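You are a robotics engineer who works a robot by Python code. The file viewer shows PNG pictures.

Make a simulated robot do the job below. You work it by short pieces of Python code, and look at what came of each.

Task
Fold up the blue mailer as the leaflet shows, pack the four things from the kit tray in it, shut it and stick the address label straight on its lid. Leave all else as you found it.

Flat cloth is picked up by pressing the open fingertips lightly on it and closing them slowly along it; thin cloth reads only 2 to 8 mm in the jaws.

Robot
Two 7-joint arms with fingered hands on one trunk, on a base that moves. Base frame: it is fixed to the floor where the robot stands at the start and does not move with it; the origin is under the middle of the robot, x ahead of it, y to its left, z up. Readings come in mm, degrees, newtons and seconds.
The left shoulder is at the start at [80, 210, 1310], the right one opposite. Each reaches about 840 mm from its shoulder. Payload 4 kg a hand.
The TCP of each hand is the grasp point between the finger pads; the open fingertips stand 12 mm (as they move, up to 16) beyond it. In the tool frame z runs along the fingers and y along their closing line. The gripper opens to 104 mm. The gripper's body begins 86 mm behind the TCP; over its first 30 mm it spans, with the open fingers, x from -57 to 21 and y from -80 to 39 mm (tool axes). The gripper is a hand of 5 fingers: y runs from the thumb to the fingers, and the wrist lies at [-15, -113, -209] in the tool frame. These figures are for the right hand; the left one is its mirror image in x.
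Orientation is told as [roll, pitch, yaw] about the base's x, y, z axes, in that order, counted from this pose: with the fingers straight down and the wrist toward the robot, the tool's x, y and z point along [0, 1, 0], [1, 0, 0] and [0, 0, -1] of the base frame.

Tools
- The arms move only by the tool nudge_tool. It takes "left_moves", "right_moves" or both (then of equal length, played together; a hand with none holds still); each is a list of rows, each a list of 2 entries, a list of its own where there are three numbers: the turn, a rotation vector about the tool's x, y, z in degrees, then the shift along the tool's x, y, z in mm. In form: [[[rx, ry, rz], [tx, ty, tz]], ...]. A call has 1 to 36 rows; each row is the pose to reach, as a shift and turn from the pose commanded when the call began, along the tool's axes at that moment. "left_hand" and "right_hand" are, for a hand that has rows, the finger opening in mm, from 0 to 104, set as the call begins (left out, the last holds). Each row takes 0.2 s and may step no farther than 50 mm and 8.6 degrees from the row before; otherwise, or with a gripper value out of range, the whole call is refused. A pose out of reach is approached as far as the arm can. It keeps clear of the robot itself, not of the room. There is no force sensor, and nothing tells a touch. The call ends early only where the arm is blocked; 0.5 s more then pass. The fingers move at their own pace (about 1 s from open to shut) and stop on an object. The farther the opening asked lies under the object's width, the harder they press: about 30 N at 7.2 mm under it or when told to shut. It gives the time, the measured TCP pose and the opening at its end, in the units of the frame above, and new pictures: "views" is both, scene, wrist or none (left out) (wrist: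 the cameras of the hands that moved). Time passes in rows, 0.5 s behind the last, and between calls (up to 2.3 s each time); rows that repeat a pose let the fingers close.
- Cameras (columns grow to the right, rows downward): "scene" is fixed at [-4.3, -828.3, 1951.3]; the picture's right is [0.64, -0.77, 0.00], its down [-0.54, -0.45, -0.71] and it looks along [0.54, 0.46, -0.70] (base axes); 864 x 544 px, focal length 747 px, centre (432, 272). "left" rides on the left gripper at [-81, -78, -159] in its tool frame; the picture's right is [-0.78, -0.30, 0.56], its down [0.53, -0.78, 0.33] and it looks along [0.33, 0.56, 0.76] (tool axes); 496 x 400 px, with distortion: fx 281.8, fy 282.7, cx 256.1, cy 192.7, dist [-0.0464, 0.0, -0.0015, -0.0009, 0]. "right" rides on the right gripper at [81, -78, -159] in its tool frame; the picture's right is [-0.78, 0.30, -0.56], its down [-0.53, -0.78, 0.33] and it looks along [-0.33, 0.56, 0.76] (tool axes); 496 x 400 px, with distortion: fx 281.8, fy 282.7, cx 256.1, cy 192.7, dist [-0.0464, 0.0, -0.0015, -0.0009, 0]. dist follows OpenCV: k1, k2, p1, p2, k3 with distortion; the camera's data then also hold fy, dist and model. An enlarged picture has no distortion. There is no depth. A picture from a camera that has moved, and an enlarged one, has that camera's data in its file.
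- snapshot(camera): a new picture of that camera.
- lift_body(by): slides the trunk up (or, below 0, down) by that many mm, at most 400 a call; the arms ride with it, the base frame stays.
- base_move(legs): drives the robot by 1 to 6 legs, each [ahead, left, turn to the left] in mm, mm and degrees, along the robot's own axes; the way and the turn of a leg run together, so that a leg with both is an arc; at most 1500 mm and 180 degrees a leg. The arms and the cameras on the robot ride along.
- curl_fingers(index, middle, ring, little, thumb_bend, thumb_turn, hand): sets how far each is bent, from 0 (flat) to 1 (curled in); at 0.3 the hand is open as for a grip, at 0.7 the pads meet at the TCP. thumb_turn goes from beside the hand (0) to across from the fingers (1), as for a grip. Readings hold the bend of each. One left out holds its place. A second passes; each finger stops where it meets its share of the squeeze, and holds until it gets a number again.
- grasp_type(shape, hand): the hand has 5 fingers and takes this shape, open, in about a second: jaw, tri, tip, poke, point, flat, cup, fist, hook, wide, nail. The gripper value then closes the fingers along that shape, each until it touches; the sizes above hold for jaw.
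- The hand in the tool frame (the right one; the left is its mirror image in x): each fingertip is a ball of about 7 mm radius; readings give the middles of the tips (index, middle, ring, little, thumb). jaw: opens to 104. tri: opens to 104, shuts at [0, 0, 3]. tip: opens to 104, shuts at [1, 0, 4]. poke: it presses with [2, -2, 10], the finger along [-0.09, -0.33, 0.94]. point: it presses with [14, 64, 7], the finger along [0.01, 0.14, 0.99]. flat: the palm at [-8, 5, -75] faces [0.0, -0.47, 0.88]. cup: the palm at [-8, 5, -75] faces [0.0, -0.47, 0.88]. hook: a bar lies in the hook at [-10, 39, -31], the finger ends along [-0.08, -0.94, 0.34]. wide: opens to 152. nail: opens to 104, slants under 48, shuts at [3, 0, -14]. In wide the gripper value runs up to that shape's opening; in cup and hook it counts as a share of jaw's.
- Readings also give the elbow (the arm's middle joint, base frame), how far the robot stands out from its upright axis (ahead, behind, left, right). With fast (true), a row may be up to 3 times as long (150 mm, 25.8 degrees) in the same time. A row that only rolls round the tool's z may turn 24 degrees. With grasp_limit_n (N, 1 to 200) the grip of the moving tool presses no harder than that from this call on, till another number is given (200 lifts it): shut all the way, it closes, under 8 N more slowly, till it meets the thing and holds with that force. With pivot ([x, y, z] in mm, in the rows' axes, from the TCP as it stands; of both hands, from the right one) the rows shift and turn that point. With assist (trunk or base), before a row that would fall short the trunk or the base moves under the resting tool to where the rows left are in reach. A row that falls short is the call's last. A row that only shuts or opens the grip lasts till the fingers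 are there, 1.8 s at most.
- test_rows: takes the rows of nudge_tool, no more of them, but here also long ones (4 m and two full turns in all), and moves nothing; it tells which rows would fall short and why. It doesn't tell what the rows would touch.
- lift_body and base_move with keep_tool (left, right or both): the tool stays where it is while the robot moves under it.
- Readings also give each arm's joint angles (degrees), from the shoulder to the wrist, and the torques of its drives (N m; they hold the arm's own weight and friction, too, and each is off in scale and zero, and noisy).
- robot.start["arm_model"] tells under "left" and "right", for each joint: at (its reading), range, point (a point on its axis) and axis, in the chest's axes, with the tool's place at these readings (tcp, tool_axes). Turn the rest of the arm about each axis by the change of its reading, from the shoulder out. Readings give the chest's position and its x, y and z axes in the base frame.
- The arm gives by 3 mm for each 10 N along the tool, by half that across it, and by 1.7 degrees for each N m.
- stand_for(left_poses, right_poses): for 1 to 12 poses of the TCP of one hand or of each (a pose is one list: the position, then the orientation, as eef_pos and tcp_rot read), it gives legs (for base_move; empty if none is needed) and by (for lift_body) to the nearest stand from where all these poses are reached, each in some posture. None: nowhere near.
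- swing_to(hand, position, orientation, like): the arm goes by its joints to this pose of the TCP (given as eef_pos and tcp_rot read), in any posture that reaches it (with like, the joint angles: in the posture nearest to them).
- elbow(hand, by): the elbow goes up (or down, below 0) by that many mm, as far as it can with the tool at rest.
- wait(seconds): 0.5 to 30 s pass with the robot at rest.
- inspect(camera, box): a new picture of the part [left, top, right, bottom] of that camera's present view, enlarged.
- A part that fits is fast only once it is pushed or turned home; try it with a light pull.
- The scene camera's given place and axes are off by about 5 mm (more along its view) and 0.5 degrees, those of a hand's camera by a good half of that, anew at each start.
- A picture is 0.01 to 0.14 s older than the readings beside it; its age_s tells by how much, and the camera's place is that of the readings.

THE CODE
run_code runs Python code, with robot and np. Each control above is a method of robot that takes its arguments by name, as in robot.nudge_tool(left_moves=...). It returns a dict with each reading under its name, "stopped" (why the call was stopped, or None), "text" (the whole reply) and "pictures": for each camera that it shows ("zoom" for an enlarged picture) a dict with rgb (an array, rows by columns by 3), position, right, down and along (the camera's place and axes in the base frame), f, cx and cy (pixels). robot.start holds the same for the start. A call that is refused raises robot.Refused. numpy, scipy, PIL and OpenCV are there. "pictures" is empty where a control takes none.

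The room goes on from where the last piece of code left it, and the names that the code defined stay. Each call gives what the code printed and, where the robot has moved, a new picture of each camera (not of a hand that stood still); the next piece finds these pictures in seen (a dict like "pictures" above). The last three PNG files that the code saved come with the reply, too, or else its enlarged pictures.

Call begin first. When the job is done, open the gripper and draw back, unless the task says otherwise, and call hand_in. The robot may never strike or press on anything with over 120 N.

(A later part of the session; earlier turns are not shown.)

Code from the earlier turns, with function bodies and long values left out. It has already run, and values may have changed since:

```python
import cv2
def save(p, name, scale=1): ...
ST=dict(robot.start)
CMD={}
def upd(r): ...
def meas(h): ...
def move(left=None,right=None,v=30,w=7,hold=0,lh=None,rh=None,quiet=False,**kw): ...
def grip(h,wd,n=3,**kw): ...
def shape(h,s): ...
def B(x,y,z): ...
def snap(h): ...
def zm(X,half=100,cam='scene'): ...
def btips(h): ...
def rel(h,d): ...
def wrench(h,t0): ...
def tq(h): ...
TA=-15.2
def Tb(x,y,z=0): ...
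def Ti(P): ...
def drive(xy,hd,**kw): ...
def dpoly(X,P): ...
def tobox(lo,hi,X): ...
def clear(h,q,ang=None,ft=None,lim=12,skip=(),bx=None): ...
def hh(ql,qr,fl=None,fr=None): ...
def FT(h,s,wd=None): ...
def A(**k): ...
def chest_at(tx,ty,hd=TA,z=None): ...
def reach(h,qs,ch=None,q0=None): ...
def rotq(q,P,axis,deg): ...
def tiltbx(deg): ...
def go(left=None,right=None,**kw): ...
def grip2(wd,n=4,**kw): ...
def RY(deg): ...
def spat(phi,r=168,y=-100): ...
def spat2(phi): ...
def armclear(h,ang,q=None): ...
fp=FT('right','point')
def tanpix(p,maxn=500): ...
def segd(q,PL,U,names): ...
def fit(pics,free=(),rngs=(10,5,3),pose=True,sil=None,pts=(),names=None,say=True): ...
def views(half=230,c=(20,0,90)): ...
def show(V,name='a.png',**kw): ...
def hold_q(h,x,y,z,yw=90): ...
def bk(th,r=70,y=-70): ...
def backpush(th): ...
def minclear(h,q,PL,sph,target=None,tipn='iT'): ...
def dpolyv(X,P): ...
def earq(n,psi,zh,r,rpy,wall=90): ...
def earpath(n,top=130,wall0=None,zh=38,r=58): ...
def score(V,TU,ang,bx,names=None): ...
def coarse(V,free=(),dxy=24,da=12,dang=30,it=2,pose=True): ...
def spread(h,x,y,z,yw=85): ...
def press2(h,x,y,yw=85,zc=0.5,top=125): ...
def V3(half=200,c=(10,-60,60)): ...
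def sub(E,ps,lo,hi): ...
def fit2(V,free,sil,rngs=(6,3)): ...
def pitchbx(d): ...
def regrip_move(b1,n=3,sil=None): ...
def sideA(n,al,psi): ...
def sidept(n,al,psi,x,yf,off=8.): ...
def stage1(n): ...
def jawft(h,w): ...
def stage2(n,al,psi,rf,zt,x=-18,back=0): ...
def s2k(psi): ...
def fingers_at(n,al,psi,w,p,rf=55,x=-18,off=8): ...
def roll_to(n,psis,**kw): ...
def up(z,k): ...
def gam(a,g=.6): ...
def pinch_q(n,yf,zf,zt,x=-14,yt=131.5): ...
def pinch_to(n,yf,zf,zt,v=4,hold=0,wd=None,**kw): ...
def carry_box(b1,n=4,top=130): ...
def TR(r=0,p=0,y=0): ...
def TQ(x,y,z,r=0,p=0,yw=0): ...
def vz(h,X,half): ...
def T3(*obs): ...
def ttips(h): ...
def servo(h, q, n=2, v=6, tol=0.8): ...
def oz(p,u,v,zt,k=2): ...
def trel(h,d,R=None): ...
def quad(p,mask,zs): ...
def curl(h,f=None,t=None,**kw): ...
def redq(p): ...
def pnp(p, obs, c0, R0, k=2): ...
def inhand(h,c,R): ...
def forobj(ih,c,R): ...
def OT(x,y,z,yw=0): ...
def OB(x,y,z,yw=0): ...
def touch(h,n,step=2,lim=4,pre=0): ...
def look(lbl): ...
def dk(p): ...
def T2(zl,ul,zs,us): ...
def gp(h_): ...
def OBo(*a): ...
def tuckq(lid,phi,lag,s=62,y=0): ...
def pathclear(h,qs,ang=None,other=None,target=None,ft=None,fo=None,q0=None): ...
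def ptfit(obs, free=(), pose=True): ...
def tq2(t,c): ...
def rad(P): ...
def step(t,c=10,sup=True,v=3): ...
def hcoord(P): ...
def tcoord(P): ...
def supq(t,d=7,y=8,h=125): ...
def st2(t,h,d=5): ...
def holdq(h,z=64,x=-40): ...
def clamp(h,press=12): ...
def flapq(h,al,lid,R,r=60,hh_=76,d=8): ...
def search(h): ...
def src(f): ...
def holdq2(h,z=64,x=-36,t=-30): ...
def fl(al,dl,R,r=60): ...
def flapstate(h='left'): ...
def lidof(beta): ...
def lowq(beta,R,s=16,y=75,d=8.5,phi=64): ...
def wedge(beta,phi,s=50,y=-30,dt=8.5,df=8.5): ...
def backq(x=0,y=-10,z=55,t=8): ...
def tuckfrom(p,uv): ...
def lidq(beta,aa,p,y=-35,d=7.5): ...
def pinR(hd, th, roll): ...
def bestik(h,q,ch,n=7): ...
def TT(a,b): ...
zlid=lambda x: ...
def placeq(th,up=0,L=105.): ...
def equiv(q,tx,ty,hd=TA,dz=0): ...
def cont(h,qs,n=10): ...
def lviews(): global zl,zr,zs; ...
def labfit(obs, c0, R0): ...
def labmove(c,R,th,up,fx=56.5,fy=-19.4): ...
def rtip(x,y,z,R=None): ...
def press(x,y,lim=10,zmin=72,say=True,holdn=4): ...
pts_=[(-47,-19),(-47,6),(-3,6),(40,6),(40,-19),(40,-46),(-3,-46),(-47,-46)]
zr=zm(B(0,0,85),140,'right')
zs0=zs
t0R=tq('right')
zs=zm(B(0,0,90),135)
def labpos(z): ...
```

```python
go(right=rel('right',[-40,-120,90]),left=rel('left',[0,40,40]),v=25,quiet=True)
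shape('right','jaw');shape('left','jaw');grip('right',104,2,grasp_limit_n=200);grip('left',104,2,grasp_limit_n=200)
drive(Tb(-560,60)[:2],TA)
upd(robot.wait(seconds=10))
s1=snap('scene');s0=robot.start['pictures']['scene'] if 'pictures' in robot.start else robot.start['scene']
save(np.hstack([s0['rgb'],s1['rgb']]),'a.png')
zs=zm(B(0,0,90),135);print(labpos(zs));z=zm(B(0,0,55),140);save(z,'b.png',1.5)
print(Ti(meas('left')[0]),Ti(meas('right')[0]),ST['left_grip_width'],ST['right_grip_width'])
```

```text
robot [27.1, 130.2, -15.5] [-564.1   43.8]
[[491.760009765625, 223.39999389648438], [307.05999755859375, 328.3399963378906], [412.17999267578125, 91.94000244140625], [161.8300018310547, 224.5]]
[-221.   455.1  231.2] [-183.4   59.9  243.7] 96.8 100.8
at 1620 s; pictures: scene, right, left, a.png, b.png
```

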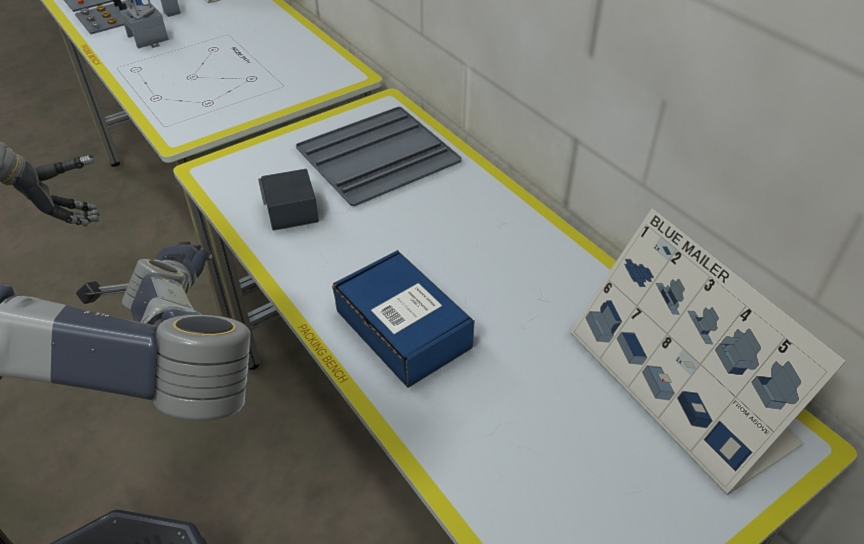

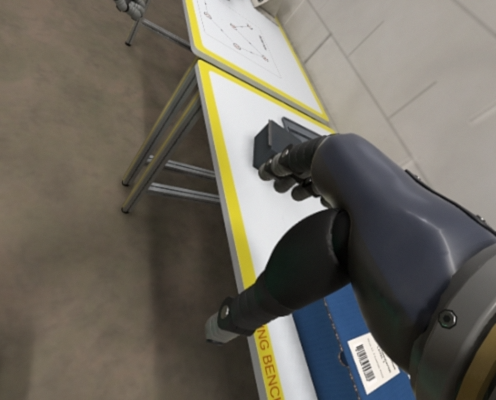

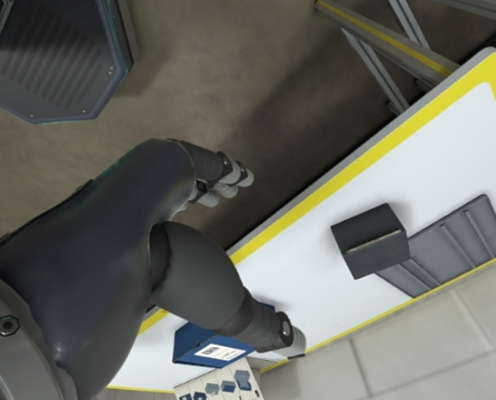

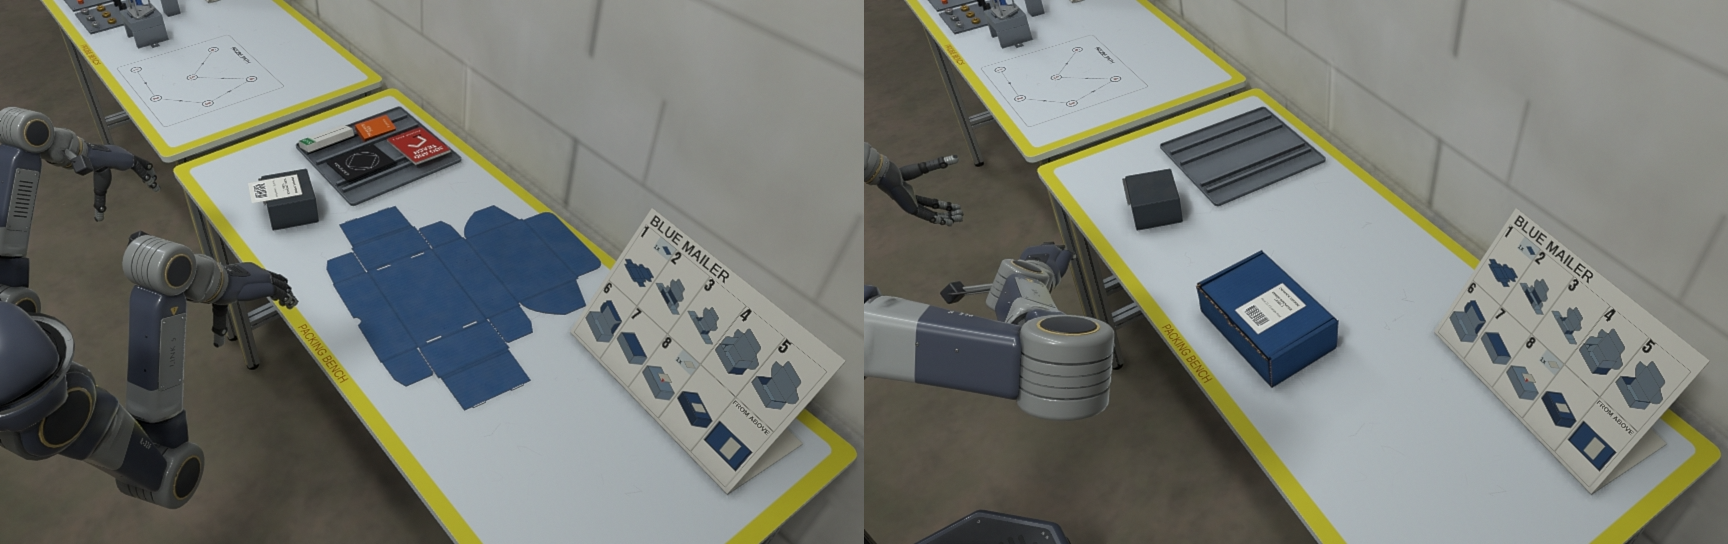

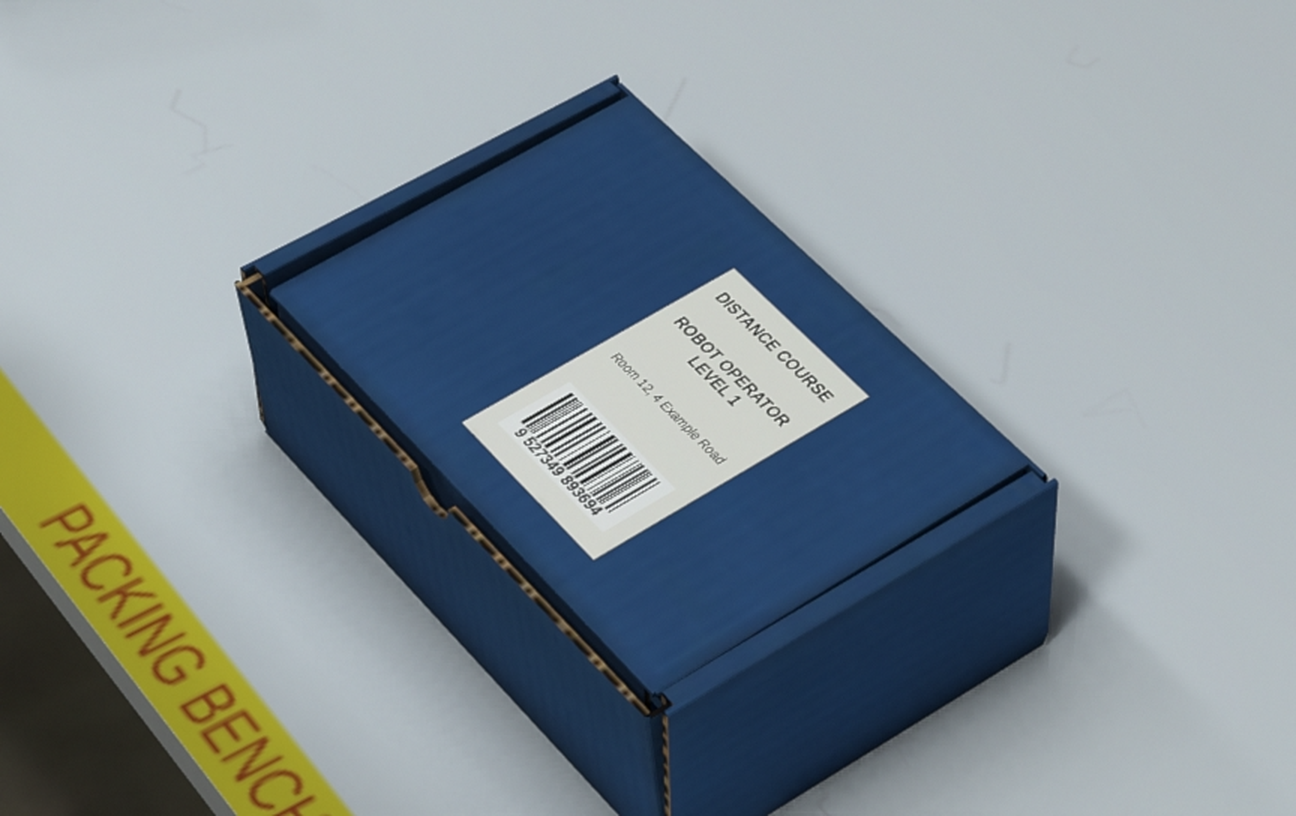

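Request:
hand_in()

```text
Handed in.
```

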